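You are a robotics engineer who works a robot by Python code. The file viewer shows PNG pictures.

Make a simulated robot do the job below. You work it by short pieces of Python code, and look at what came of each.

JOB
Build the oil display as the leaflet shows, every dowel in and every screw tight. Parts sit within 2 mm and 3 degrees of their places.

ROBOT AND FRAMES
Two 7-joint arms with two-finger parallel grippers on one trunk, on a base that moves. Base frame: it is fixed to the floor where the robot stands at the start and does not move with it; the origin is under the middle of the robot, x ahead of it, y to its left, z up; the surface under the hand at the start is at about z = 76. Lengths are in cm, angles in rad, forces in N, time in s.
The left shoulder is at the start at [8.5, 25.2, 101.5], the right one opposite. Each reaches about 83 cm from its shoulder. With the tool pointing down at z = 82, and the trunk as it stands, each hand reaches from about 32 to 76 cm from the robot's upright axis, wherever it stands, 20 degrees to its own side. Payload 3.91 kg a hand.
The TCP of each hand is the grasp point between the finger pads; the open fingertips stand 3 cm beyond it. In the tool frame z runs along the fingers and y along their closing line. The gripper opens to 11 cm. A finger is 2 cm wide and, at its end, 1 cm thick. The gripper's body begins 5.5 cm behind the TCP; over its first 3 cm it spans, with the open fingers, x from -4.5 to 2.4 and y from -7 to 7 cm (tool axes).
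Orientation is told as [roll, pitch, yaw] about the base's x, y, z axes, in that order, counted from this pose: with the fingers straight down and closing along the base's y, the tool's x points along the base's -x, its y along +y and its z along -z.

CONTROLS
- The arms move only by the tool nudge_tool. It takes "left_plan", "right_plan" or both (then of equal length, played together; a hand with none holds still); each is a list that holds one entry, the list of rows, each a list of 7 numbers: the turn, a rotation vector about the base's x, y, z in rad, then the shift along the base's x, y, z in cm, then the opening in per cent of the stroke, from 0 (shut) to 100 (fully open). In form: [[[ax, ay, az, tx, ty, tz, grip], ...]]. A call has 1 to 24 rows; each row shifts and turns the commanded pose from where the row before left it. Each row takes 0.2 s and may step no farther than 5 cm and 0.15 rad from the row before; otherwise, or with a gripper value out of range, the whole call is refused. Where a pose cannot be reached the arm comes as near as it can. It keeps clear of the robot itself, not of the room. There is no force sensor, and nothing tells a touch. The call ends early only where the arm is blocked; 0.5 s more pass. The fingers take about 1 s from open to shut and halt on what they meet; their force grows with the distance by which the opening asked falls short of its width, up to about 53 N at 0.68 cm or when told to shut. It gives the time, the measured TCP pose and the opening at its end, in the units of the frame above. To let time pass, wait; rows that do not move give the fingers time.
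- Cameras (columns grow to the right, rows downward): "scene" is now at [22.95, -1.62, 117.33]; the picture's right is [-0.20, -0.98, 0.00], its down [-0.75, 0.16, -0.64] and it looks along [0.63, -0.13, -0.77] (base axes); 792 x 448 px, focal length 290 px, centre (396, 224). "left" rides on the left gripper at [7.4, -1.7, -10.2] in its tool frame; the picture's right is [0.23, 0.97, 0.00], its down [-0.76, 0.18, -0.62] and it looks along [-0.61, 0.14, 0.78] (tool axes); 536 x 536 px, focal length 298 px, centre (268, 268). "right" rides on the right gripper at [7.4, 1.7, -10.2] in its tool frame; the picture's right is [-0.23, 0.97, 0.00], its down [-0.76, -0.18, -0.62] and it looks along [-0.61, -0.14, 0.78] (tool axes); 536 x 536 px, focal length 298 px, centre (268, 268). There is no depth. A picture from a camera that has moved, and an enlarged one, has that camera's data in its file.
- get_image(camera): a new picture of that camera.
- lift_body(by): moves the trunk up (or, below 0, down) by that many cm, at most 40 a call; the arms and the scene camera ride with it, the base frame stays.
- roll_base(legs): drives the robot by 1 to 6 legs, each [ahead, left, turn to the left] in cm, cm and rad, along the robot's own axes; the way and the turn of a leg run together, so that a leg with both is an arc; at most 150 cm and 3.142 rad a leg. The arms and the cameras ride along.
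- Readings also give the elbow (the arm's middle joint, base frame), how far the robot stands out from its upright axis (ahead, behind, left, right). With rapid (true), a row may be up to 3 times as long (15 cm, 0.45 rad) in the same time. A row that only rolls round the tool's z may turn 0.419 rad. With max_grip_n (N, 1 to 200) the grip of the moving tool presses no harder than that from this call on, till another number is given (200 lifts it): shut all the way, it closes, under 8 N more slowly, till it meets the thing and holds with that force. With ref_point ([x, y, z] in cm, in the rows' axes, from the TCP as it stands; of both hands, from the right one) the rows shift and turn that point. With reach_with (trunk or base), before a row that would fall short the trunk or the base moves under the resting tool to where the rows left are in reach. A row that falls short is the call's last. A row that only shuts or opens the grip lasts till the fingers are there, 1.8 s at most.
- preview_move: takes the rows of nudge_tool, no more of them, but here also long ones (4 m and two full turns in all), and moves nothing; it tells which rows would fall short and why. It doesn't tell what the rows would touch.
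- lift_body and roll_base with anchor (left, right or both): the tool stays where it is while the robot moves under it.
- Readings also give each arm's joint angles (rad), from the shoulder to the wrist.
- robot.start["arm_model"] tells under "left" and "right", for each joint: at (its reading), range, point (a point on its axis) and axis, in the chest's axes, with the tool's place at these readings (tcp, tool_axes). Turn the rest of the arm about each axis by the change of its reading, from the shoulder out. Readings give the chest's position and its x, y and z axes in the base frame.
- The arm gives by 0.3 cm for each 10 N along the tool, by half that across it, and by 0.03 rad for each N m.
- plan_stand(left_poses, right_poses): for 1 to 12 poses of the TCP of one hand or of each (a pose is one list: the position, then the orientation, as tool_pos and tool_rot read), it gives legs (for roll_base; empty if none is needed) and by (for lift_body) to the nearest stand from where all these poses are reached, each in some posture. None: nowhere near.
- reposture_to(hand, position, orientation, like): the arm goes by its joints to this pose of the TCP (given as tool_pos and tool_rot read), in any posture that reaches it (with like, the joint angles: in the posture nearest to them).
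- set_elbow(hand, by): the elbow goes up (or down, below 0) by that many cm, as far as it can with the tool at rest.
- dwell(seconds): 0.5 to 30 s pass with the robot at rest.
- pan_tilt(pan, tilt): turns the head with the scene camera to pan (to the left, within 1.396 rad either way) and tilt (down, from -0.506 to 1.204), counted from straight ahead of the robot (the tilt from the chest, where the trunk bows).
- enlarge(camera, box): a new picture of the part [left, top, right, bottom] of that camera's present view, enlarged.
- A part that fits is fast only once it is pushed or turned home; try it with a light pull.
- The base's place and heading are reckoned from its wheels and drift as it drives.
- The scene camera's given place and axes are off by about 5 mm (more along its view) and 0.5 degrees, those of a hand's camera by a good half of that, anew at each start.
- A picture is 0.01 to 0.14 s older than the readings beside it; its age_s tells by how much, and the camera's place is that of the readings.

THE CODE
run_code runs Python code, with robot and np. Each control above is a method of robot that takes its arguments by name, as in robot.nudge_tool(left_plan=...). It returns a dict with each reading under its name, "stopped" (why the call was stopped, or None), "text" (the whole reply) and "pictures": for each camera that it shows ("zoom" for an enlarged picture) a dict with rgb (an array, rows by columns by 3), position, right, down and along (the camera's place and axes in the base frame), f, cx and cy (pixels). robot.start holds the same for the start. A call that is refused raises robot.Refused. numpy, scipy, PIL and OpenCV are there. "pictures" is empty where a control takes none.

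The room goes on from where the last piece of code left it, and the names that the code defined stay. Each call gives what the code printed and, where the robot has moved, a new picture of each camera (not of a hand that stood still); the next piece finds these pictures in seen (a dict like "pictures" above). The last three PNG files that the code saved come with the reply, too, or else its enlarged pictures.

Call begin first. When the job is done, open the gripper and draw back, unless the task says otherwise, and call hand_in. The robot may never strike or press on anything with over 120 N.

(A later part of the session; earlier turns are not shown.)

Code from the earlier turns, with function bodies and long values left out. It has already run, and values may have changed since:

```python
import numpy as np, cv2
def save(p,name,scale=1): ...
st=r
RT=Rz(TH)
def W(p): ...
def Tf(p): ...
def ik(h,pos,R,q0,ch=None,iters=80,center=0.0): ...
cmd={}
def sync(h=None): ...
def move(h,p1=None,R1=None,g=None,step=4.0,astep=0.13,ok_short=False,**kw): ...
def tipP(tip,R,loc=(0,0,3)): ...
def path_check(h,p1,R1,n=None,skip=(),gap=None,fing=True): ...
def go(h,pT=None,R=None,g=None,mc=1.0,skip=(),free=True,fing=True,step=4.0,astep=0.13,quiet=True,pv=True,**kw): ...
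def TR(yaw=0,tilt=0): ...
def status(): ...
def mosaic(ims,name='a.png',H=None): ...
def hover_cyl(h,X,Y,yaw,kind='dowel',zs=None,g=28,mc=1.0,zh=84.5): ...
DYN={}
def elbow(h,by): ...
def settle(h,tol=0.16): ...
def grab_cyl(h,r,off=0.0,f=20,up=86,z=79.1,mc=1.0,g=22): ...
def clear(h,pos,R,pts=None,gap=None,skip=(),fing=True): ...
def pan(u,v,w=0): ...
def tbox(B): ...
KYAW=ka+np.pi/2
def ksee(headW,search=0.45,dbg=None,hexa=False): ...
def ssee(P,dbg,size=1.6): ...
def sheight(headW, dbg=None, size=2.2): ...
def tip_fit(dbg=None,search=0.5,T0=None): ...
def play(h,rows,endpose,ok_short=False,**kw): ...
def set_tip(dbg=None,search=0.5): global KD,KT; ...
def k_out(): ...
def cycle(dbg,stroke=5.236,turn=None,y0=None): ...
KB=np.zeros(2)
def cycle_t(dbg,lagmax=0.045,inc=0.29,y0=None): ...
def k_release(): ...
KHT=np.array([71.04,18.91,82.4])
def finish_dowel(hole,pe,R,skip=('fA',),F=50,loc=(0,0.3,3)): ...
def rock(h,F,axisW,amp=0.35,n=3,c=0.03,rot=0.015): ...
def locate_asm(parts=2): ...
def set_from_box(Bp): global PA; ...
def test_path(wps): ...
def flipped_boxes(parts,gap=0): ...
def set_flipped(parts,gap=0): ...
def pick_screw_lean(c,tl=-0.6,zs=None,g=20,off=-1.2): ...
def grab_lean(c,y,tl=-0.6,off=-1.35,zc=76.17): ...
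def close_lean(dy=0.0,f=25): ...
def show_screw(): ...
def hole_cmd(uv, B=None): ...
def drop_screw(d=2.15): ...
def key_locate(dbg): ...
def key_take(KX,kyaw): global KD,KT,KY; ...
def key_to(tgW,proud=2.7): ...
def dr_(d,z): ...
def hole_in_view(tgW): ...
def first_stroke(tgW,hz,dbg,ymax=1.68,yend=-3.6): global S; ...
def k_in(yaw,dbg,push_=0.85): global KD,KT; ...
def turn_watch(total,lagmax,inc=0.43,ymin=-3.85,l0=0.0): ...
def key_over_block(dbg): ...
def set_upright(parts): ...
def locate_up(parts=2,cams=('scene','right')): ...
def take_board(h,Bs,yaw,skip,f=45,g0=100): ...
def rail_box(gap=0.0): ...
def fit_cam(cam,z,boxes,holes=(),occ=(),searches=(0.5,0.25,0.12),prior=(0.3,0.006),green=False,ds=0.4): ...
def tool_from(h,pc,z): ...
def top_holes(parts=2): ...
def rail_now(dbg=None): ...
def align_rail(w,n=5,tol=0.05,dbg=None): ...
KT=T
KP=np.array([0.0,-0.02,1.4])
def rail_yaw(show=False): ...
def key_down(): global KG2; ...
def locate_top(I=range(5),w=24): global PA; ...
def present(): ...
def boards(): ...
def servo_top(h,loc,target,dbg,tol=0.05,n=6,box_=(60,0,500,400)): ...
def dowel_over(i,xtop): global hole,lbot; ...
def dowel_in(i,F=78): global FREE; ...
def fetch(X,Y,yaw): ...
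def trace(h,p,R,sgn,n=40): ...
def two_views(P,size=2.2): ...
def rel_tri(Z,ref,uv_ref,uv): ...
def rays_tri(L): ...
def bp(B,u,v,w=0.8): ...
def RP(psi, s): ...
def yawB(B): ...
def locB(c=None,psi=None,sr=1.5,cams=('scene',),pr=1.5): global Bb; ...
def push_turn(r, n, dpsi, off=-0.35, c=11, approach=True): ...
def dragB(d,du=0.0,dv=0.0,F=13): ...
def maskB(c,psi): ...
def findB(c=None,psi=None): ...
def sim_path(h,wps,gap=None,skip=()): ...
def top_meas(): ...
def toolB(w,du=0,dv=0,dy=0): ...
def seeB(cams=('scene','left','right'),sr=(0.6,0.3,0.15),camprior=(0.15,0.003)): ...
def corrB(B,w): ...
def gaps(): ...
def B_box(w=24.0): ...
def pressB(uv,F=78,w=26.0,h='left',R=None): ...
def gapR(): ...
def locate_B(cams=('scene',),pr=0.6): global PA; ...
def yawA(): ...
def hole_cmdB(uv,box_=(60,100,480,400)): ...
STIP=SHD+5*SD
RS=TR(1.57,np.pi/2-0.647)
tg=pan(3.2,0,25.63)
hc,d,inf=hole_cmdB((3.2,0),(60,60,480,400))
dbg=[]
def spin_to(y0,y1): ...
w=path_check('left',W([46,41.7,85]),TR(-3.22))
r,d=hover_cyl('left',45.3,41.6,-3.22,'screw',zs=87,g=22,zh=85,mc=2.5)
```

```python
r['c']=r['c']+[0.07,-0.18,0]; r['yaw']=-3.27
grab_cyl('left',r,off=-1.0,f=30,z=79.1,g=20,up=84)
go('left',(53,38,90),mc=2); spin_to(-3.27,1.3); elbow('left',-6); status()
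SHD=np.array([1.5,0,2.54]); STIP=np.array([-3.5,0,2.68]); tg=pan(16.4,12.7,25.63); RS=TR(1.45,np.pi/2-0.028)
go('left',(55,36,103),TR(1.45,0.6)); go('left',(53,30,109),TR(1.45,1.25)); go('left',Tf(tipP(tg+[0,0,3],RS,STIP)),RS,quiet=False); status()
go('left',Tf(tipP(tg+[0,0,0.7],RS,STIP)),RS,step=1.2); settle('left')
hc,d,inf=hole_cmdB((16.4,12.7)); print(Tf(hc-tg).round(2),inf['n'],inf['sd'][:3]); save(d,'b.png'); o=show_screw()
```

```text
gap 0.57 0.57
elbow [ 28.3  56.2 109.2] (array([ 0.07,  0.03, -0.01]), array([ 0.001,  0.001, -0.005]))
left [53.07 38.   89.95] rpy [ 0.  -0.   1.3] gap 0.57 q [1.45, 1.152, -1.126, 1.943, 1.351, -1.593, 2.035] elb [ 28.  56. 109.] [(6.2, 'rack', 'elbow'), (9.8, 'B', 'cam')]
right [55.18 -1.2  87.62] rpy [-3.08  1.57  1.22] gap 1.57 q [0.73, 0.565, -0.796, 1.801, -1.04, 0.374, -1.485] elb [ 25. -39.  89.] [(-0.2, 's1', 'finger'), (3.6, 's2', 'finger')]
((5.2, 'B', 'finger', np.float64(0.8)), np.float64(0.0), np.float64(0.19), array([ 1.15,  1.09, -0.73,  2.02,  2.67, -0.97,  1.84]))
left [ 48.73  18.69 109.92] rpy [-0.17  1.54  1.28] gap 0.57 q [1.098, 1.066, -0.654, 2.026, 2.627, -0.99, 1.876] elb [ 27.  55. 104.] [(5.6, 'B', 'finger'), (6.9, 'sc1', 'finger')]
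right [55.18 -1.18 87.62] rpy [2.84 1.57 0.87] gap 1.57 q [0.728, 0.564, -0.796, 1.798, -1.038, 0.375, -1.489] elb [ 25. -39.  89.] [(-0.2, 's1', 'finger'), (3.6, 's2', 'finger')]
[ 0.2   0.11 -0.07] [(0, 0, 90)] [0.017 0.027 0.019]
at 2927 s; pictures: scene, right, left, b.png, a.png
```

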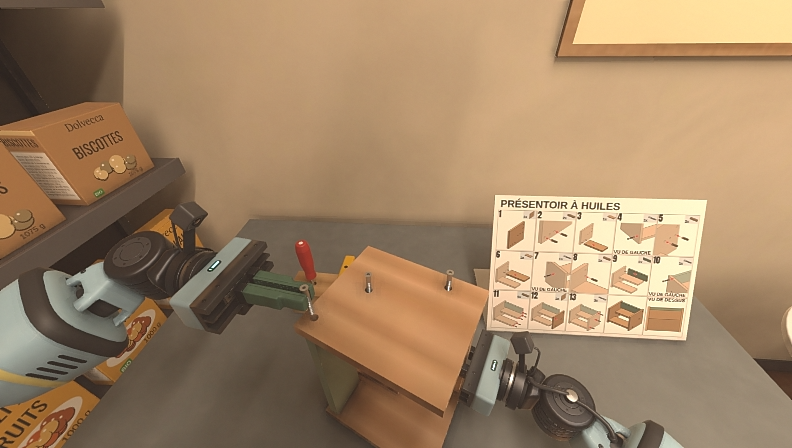

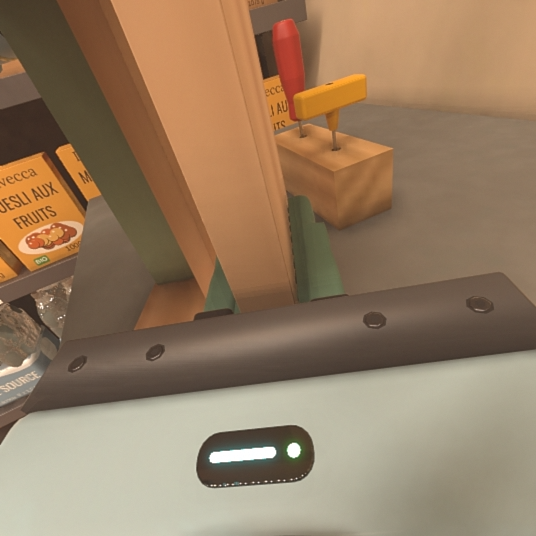

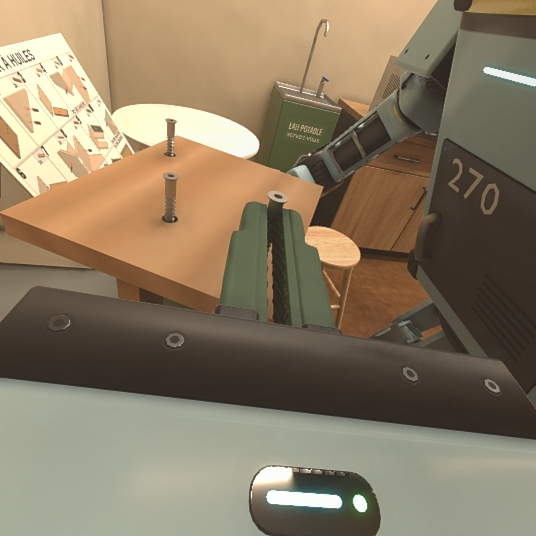

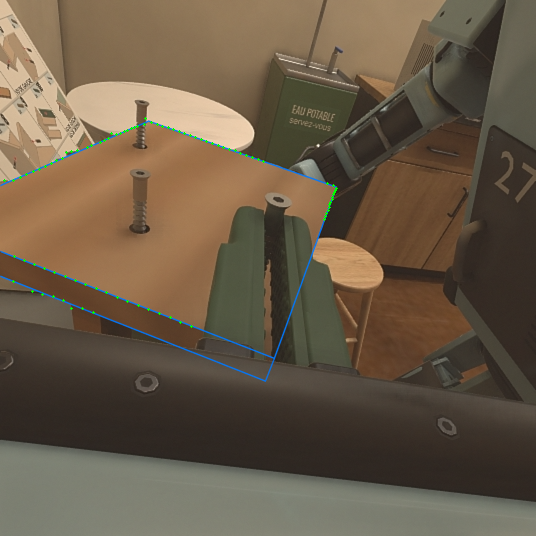

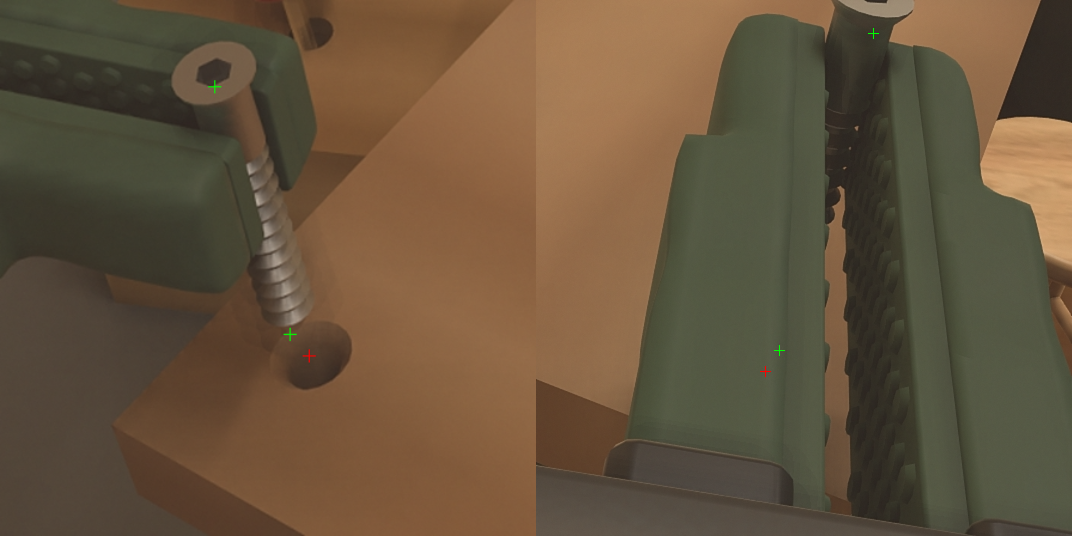

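```python
move('left',cmd['left'][0]+W([0.18,0.02,0])); drop_screw(2.5); sync('left')
dbg=[]; ssee(tg+[0,0,1.5],dbg,2.5); DYN['sc3']=tbox((pan(16.4,12.7,27.1),RT,np.array([.5,.5,1.45])))
go('left',(54,30,111),TR(1.5,1.1)); mosaic(dbg); status()
sim_path('left',[((64,26,112),TR(1.54,0.4)),((70,19,110),TR(1.54,0)),((71.05,18.8,97.5),TR(1.54,0)),((71.05,18.8,90.2),TR(1.54,0))],gap=11,skip=('fkey',))
```

```text
(array([ 0.02,  0.08, -0.06]), array([ 0.002, -0.002, -0.005]))
(array([ 0.11, -0.12, -0.09]), array([ 0.001, -0.004, -0.001]))
(array([-0.07, -0.1 , -0.21]), array([-0.001, -0.003, -0.005]))
left [ 54.    29.89 110.86] rpy [0.01 1.11 1.5 ] gap 2.67 q [1.285, 1.093, -0.525, 1.742, 2.314, -1.47, 2.114] elb [ 28.  56. 107.] [(6.6, 'rack', 'elbow'), (11.5, 'sc3', 'finger')]
right [55.18 -1.18 87.62] rpy [-3.11  1.57  1.2 ] gap 1.57 q [0.726, 0.562, -0.792, 1.798, -1.037, 0.377, -1.491] elb [ 25. -39.  89.] [(-0.2, 's1', 'finger'), (3.6, 's2', 'finger')]
[ 64  26 112] ((8.0, 'rack', 'elbow', np.float64(0.2)), np.float64(0.0), np.float64(0.15), array([ 1.85,  0.7 , -0.92,  1.43,  1.7 , -1.86,  2.31]))
[ 70  19 110] ((7.4, 'B', 'finger', np.float64(1.0)), np.float64(0.0), np.float64(0.07), array([ 2.02,  0.34, -1.18,  1.08,  1.4 , -1.94,  2.25]))
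[71.  18.8 97.5] ((5.0, 'B', 'body', np.float64(1.0)), np.float64(0.0), np.float64(0.27), array([ 1.83,  0.36, -1.24,  1.1 ,  1.31, -1.74,  2.24]))
[71.  18.8 90.2] ((3.2, 'red', 'body', np.float64(1.0)), np.float64(0.0), np.float64(0.39), array([ 1.73,  0.35, -1.28,  1.07,  1.26, -1.62,  2.22]))
at 2935 s; pictures: scene, left, a.png
```

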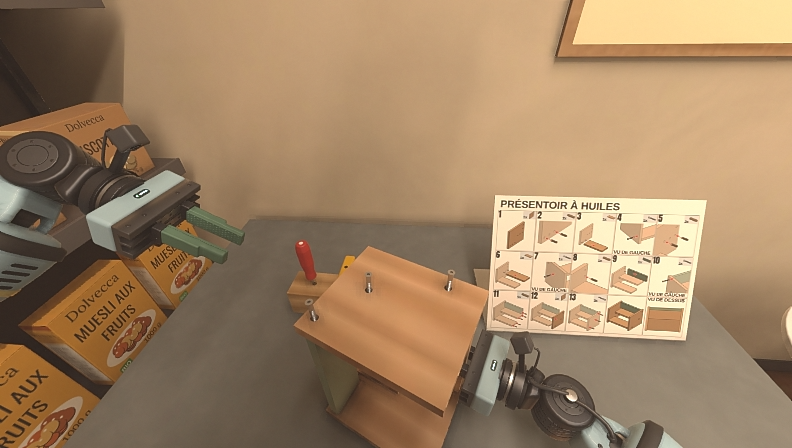

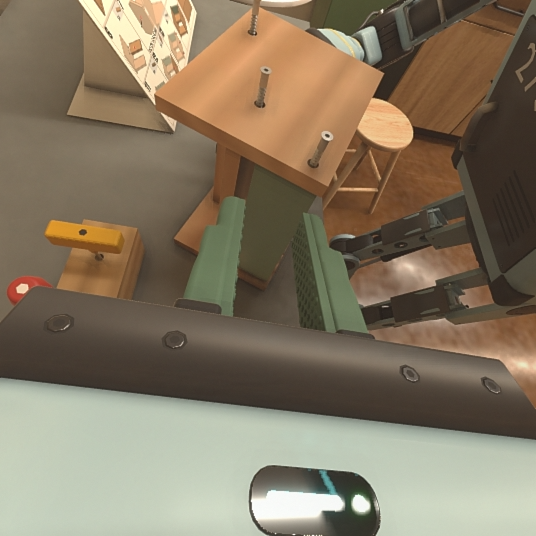

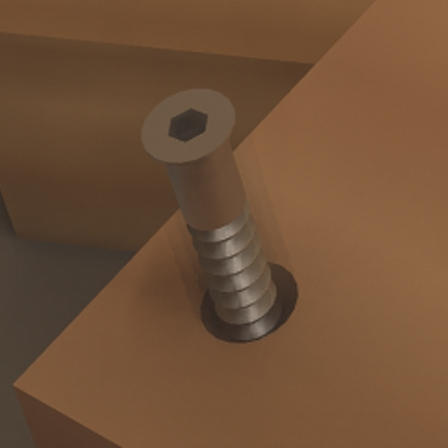

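```python
elbow('left',5)
go('left',(64,26,112),TR(1.54,0.4),g=100); go('left',(70,19,109),TR(1.54,0.03)); go('left',(71.05,18.8,97.5),TR(1.54,0),quiet=False); settle('left'); status()
dbg=[]; KX,kyaw=key_locate(dbg); mosaic(dbg); print(KHT,KP,KB,KYAW)
```

```text
elbow [ 27.3  57.6 112. ] (array([ 0.15, -0.09, -0.1 ]), array([-0.009,  0.   ,  0.001]))
((4.6, 'key', 'finger', np.float64(1.0)), np.float64(0.0), np.float64(0.36), array([ 1.93,  0.38, -1.44,  1.1 ,  1.47, -1.64,  2.26]))
settle [-0.   -0.17 -0.14] -> [-0.12  0.14  0.14]
left [70.94 18.87 97.58] rpy [-0.    0.    1.54] gap 10.97 q [1.932, 0.38, -1.438, 1.107, 1.471, -1.639, 2.258] elb [ 46.  37. 115.] [(4.6, 'key', 'finger'), (5.1, 'B', 'body')]
right [55.17 -1.18 87.62] rpy [2.98 1.57 1.  ] gap 1.57 q [0.726, 0.562, -0.792, 1.801, -1.037, 0.375, -1.492] elb [ 25. -39.  89.] [(-0.2, 's1', 'finger'), (3.6, 's2', 'finger')]
key [70.94 18.7  89.6 ] 1.545 7.37 2.65
[71.04 18.91 82.4 ] [ 0.   -0.02  1.4 ] [0. 0.] 1.5396928030608943
at 2942 s; pictures: scene, right, left, a.png
```

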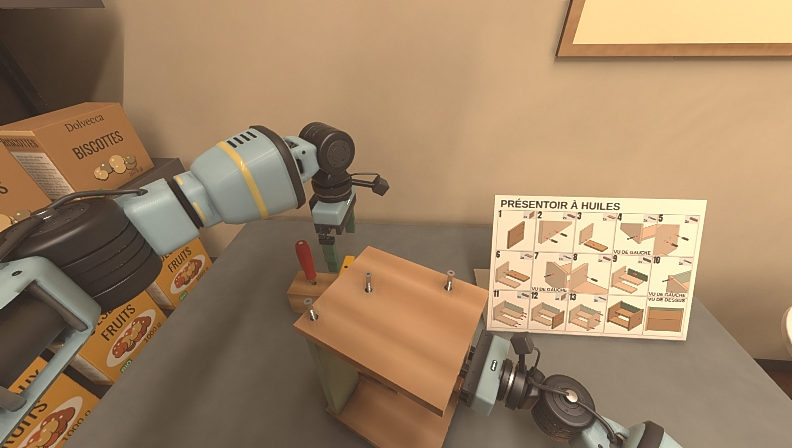

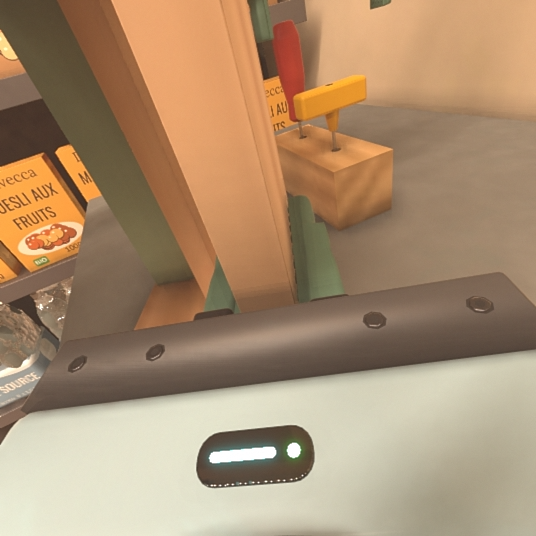

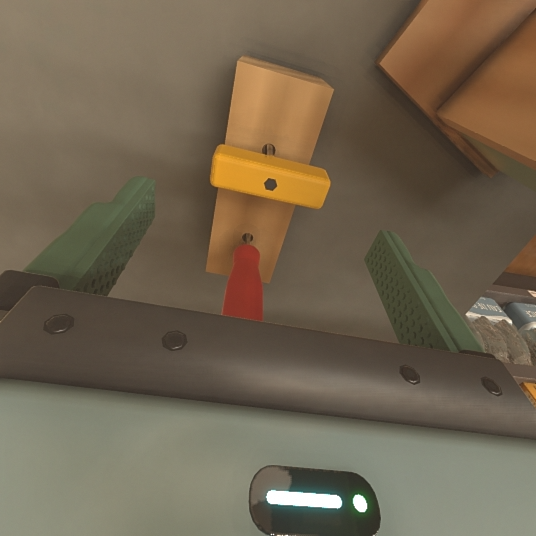

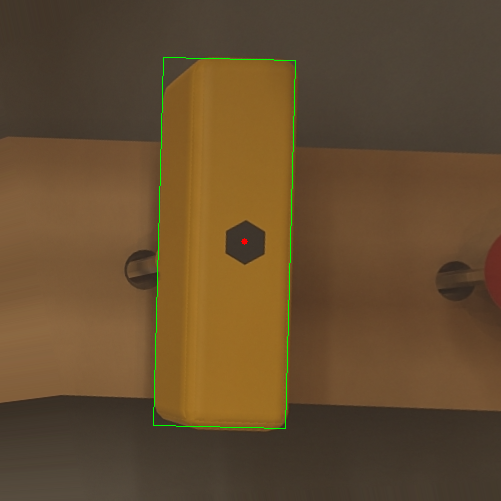

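```python
dbg=key_take(KX,kyaw); print(KT); KT=np.array([KT[0],KT[1],13.62]); KP=np.array([0,-.02,1.4]); KD=(KT-KP)/np.linalg.norm(KT-KP)
tg=pan(12.8,5.6,25.63); key_to(tg,2.8); status(); set_tip(dbg,search=0.3); print(KT)
Hh=ksee(tg+[0,0,2.8],dbg=dbg,hexa=True); print(Tf(Hh['X']-tg),Hh['r'],Hh['s'],Hh['ang'],Hh['sh']); print(sheight(tg+[0,0,2.8],dbg),tg[2]); mosaic(dbg,H=420)
```

```text
((4.9, 'B', 'body', np.float64(0.5)), np.float64(0.0), np.float64(0.43), array([ 1.87,  0.38, -1.46,  1.11,  1.44, -1.58,  2.27]))
((3.3, 'red', 'body', np.float64(1.0)), np.float64(0.0), np.float64(0.48), array([ 1.82,  0.37, -1.47,  1.09,  1.41, -1.53,  2.26]))
gap 7.46 (array([0.04, 0.07, 0.17]), array([-0.003, -0.001, -0.004]))
weak tip fit 0.5070405076910208 [-0.036  0.122 13.77 ]
KT [ 0.    0.   13.77]
[ 0.    0.   13.77]
((13.0, 'sc1', 'finger', np.float64(0.83)), np.float64(0.0), np.float64(0.16), array([ 2.47,  0.37, -1.48,  1.5 ,  2.01, -1.85,  2.76]))
KT [ 0.014  0.114 13.62 ]
left [ 55.03   9.72 120.55] rpy [ 0.   -0.    1.55] gap 7.46 q [2.552, 0.375, -1.634, 1.532, 2.087, -1.733, 2.73] elb [ 41.  36. 133.] [(11.6, 'sc1', 'finger'), (12.4, 'sc3', 'finger')]
right [55.19 -1.17 87.63] rpy [-2.99  1.57  1.31] gap 1.57 q [0.73, 0.564, -0.798, 1.798, -1.033, 0.374, -1.492] elb [ 25. -39.  89.] [(-0.2, 's1', 'finger'), (3.6, 's2', 'finger')]
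[ 0.013  0.11  13.62 ]
[ 0.176 -0.082  2.8  ] 0.5044226783631441 1.0000000000000002 0.9986079076248207 0.9462331398973163
(106.31117380552354, 1.0) 103.19
at 2958 s; pictures: scene, right, left, a.png
```

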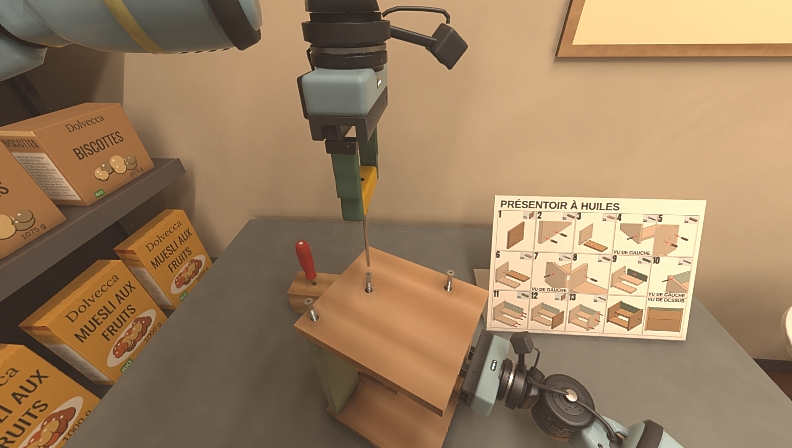

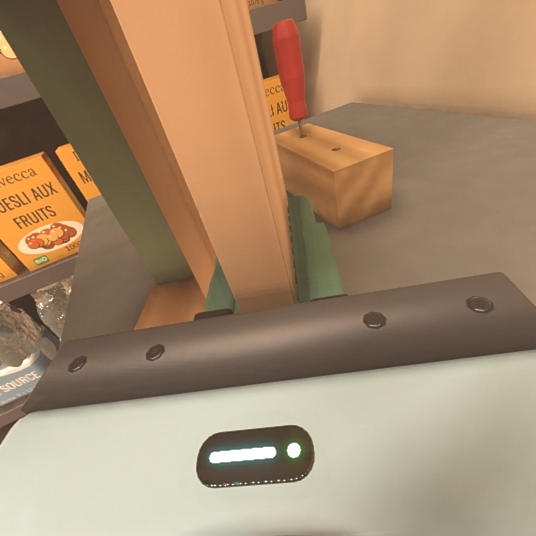

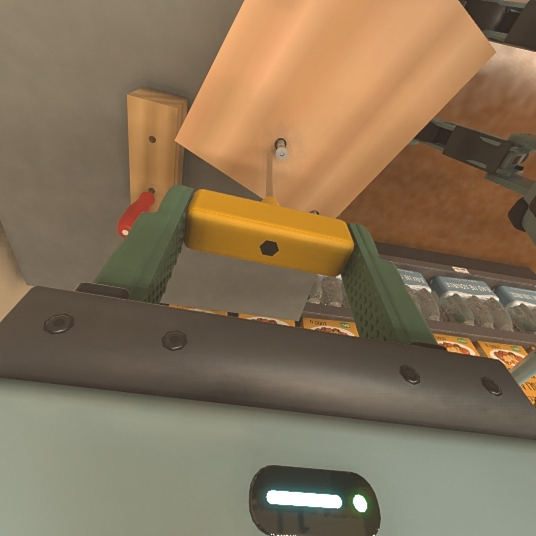

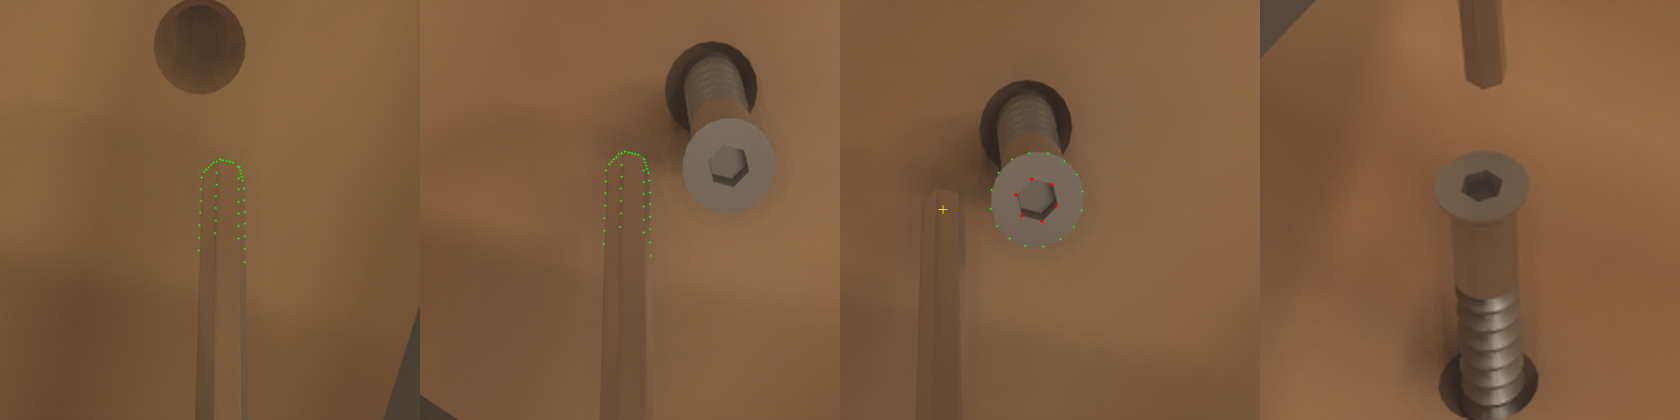

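```python
dbg=[]; first_stroke(tg,106.12,dbg); mosaic(dbg[-4:],H=420); status()
```

```text
lean [-0.02 -0.09  0.  ] 0.54 0.79 ang 1.02 0.95
first [(0.02, 0.06)] tip z 106.01>105.94 (105.877244824559, 0.89) (array([-0.1 ,  0.03,  0.92]), array([ 0.001, -0.004,  0.011])) [ 0.03 -0.  ]
left [ 53.69   9.76 119.56] rpy [-0.01  0.    2.69] gap 7.46 q [2.436, 0.394, -1.48, 1.607, 1.99, -1.812, -2.311] elb [ 43.  37. 130.] [(10.9, 'sc1', 'finger'), (11.9, 'sc3', 'finger')]
right [55.17 -1.14 87.63] rpy [3.1  1.56 1.12] gap 1.57 q [0.719, 0.559, -0.784, 1.799, -1.026, 0.384, -1.506] elb [ 25. -39.  89.] [(-0.2, 's1', 'finger'), (3.6, 's2', 'finger')]
at 2971 s; pictures: scene, right, left, a.png
```

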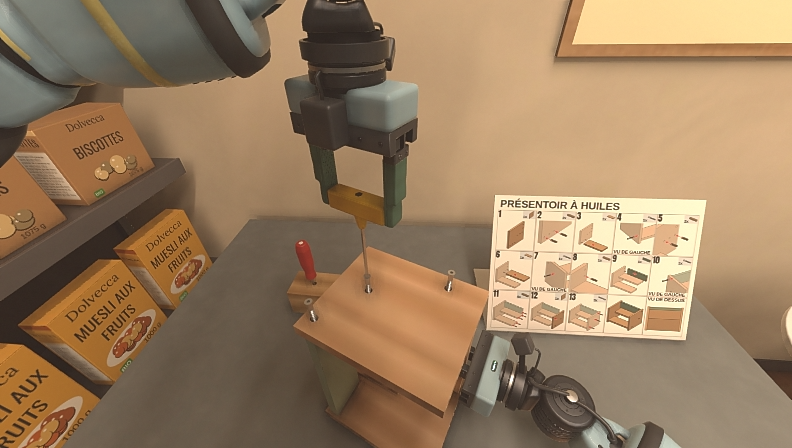

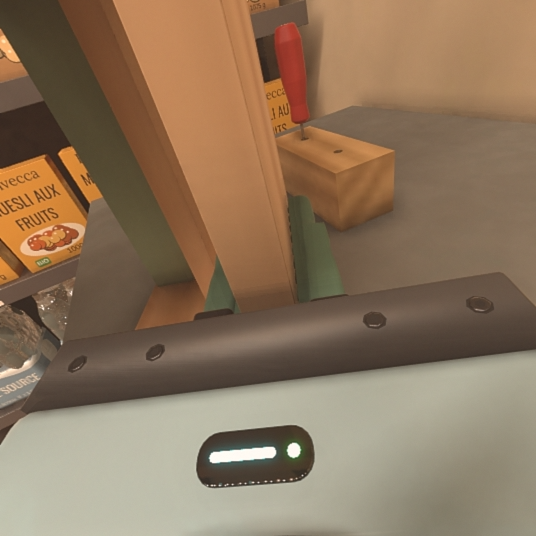

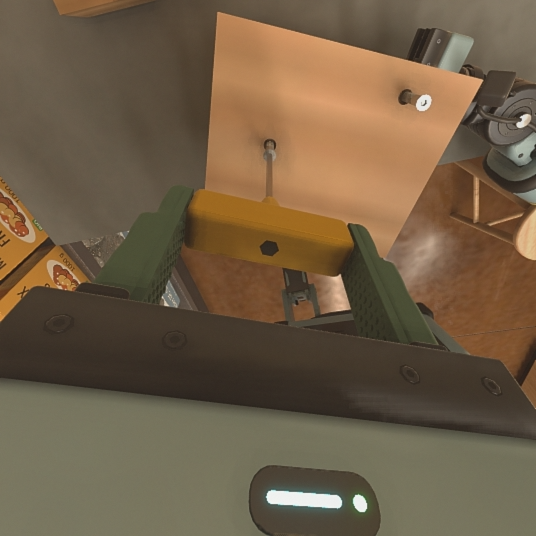

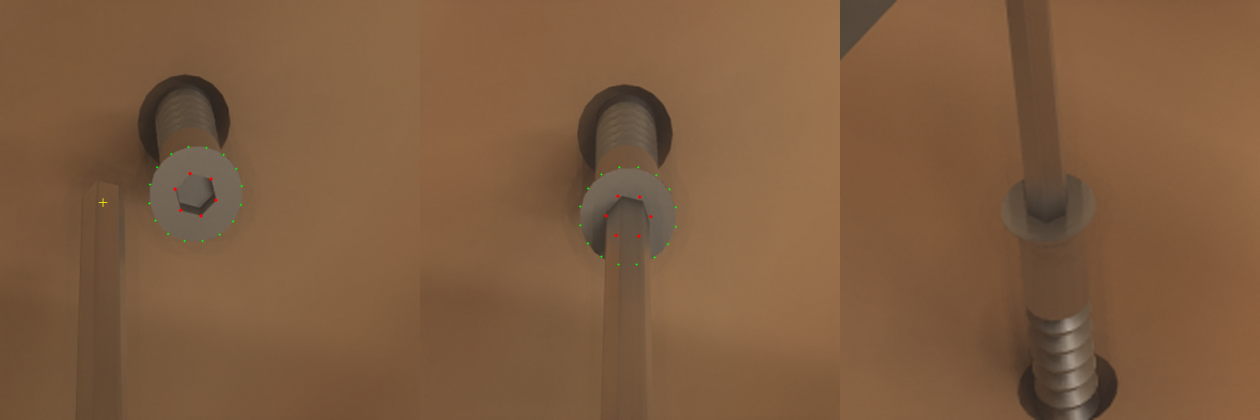

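```python
import time
def run_cycles(n,stop=0.42,tmax=330):
    t0=time.time(); dbg=[]
    for k in range(n):
        pr=cycle(dbg)
        if pr<stop or time.time()-t0>tmax: break
    mosaic(dbg[-6:],H=300); print('wall',round(time.time()-t0)); return pr
pr=run_cycles(5)
```

```text
2 in [(0.02, 0.07)] tip z 105.74>105.48 lag 0.007 [ 0.004 -0.003  0.012] head 105.71 seen 105.61 (0.89) proud 2.52 seat 0.02 q [ 2.45 -1.79 -2.32] vise -0.002 [0.03 0.1 ]
3 in [(0.02, 0.07)] tip z 105.43>105.30 lag 0.004 [ 0.    -0.004  0.004] head 105.46 seen 105.37 (0.89) proud 2.27 seat 0.02 q [ 2.42 -1.82 -2.31] vise -0.006 [0.03 0.1 ]
4 in [(0.02, 0.07)] tip z 105.34>104.95 lag 0.0 [-0.002 -0.001  0.015] head 105.22 seen 105.24 (0.90) proud 2.03 seat 0.02 q [ 2.42 -1.78 -2.31] vise -0.009 [0.03 0.1 ]
wall 375
at 3034 s; pictures: scene, right, left, a.png
```

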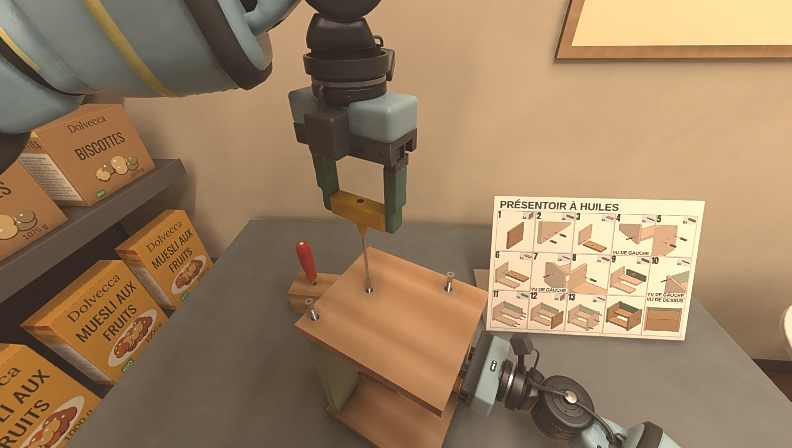

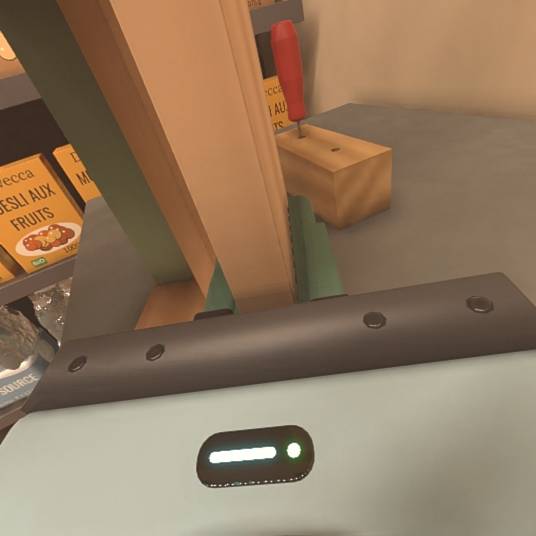

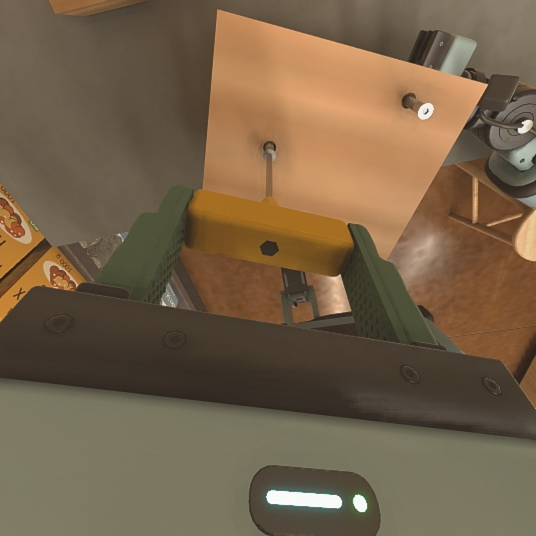

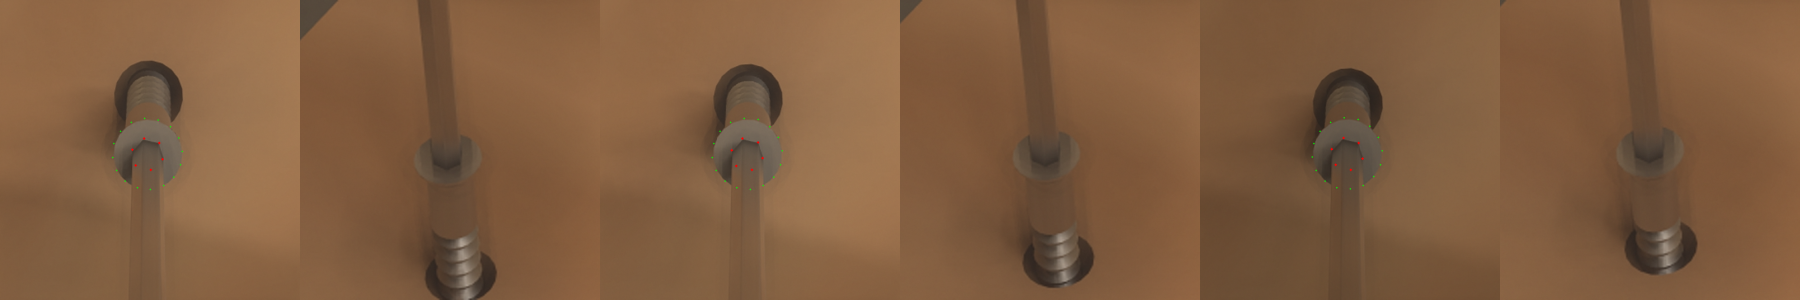

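```python
pr=run_cycles(4,tmax=290)
```

```text
5 in [(0.03, 0.06)] tip z 105.07>104.79 lag 0.009 [ 0.003 -0.006  0.011] head 104.97 seen 104.91 (0.90) proud 1.78 seat 0.03 q [ 2.4  -1.82 -2.29] vise -0.009 [0.02 0.09]
6 in [(0.03, 0.06)] tip z 104.94>104.50 lag 0.01 [-0.005 -0.006  0.021] head 104.71 seen 104.66 (0.89) proud 1.52 seat 0.02 q [ 2.41 -1.78 -2.3 ] vise -0.009 [0.03 0.09]
7 in [(0.03, 0.05)] tip z 104.46>104.26 lag 0.011 [ 0.002 -0.007  0.017] head 104.46 seen 104.42 (0.90) proud 1.27 seat 0.03 q [ 2.41 -1.81 -2.28] vise -0.013 [0.03 0.08]
wall 330
at 3097 s; pictures: scene, right, left, a.png
```

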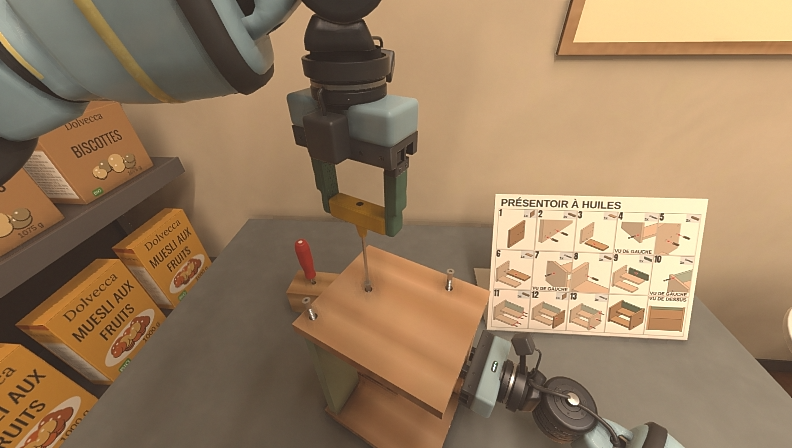

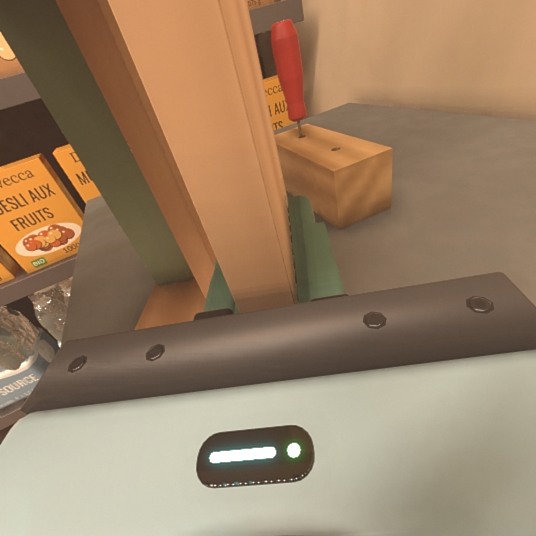

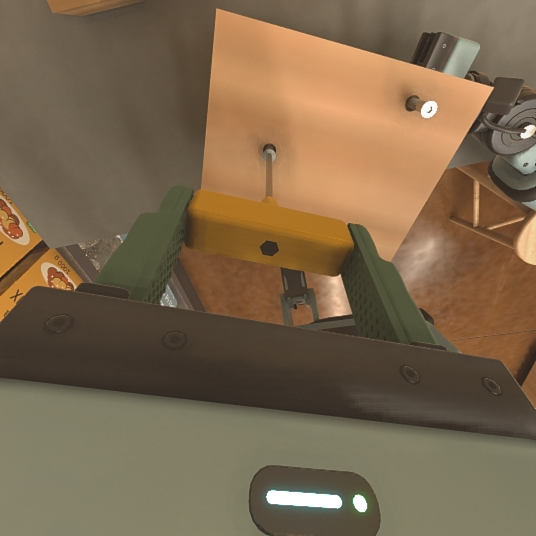

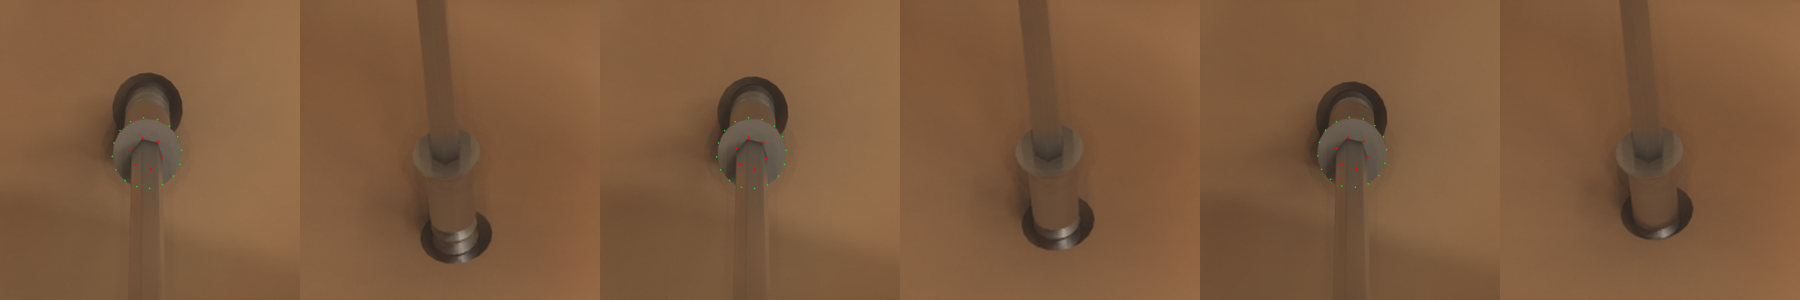

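```python
pr=run_cycles(3,stop=0.6,tmax=290)
```

```text
8 in [(0.03, 0.05)] tip z 104.26>103.96 lag 0.012 [ 0.009 -0.006  0.023] head 104.20 seen 104.18 (0.90) proud 1.01 seat 0.03 q [ 2.38 -1.82 -2.27] vise -0.013 [0.03 0.07]
9 in [(0.04, 0.05)] tip z 103.95>103.75 lag 0.017 [-0.002 -0.012  0.026] head 103.99 seen 104.03 (0.90) proud 0.80 seat 0.03 q [ 2.37 -1.79 -2.27] vise -0.017 [0.03 0.07]
10 in [(0.03, 0.05)] tip z 103.85>103.48 lag 0.012 [-0.005 -0.013  0.028] head 103.73 seen 103.72 (0.90) proud 0.54 seat 0.03 q [ 2.34 -1.82 -2.26] vise -0.019 [0.04 0.06]
wall 334
at 3160 s; pictures: scene, right, left, a.png
```

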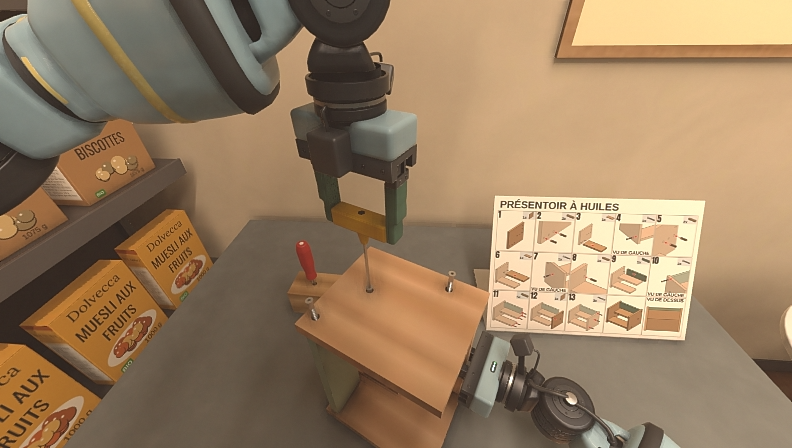

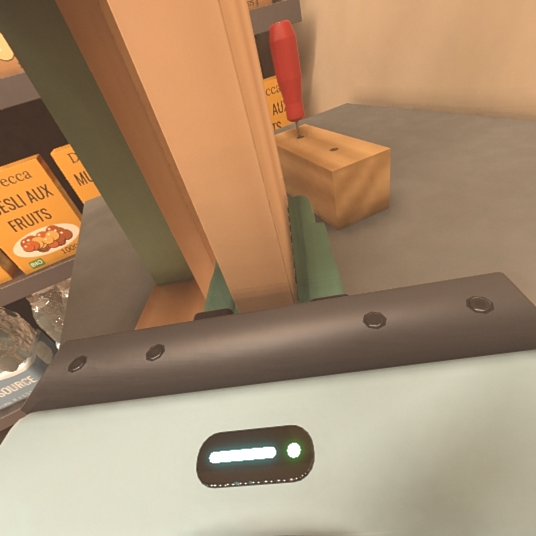

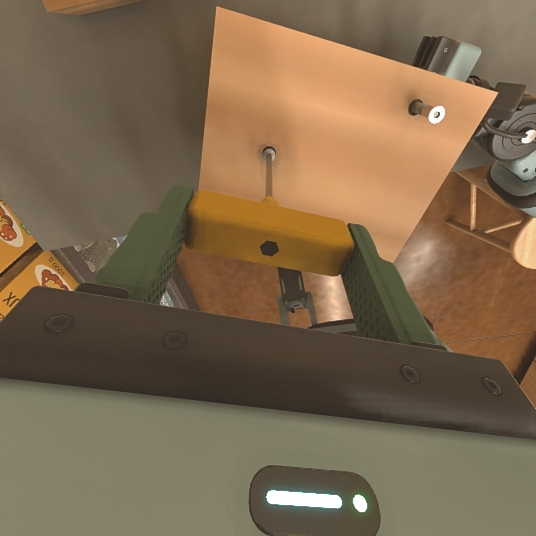

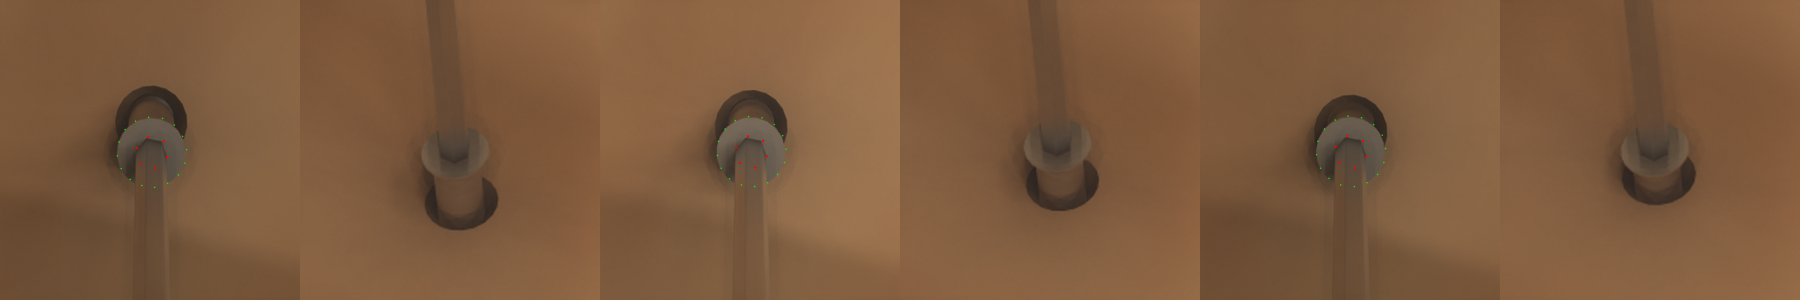

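```python
dbg=[]; pr=cycle(dbg); r=cycle_t(dbg,lagmax=0.08,inc=0.22); print(r); mosaic(dbg,H=400)
```

```text
11 in [(0.05, 0.03)] tip z 103.51>103.37 lag 0.01 [-0.003 -0.014  0.028] head 103.53 seen 103.48 (0.89) proud 0.34 seat 0.04 q [ 2.37 -1.79 -2.26] vise -0.02 [0.03 0.06]
 turn [(0.22, 26), (0.44, 29), (0.66, 26), (0.88, 28), (1.1, 30), (1.32, 30), (1.54, 31), (1.76, 31), (1.98, 30), (2.2, 30), (2.42, 32), (2.64, 27), (2.86, 31), (3.08, 33), (3.3, 29), (3.52, 33), (3.74, 34), (3.96, 26), (4.18, 34), (4.4, 34), (4.62, 33), (4.84, 29), (5.06, 31), (5.24, 30)] vise -22
12 in [(0.04, 0.04)] tip z 103.35>102.92 proud 0.04 seat 0.03 gaps 7.46 1.58
False
at 3213 s; pictures: scene, right, left, a.png
```

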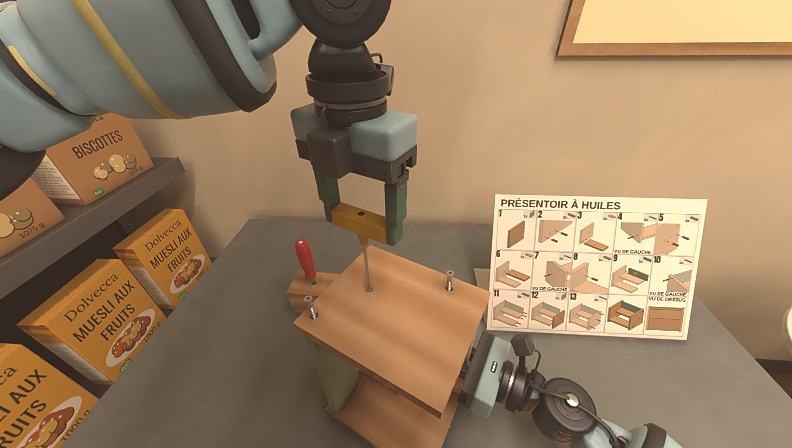

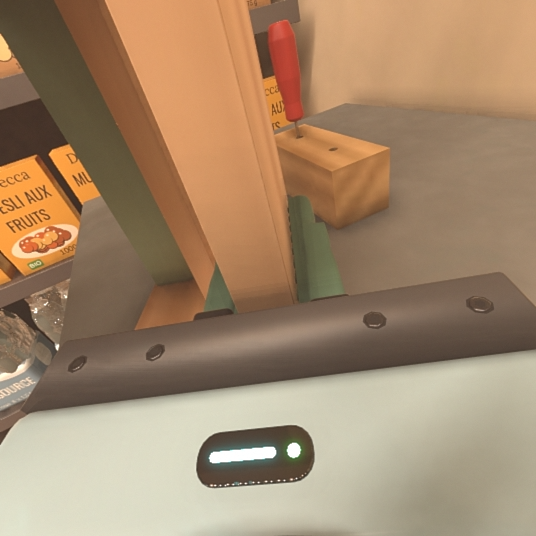

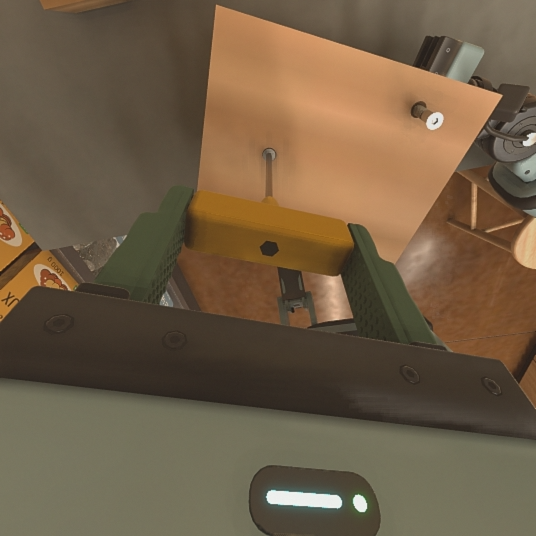

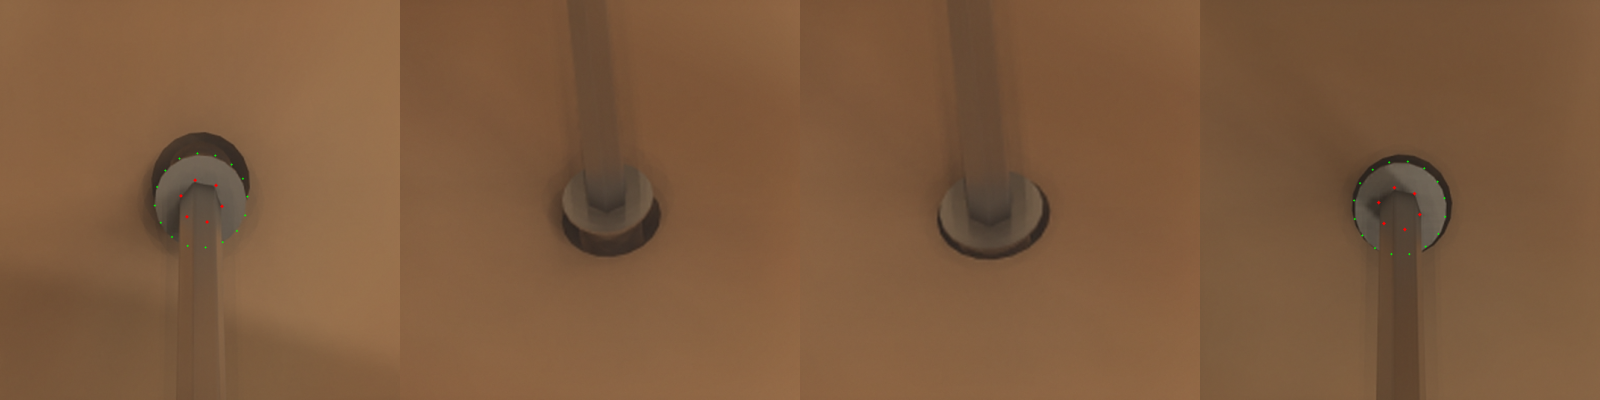

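```python
dbg=[]; r=cycle_t(dbg,lagmax=0.08,inc=0.22); print(r); mosaic(dbg,H=400)
```

```text
turn [(0.22, 33), (0.44, 34), (0.66, 36), (0.88, 30), (1.1, 31), (1.32, 32), (1.54, 39), (1.76, 38), (1.98, 32), (2.2, 38), (2.42, 54), (2.52, 59), (2.57, 65), (2.62, 72), (2.67, 73), (2.72, 82)] vise -50
13 in [(0.04, 0.04)] tip z 103.03>102.96 proud -0.02 seat 0.03 gaps 7.47 1.58
True
at 3238 s; pictures: scene, right, left, a.png
```

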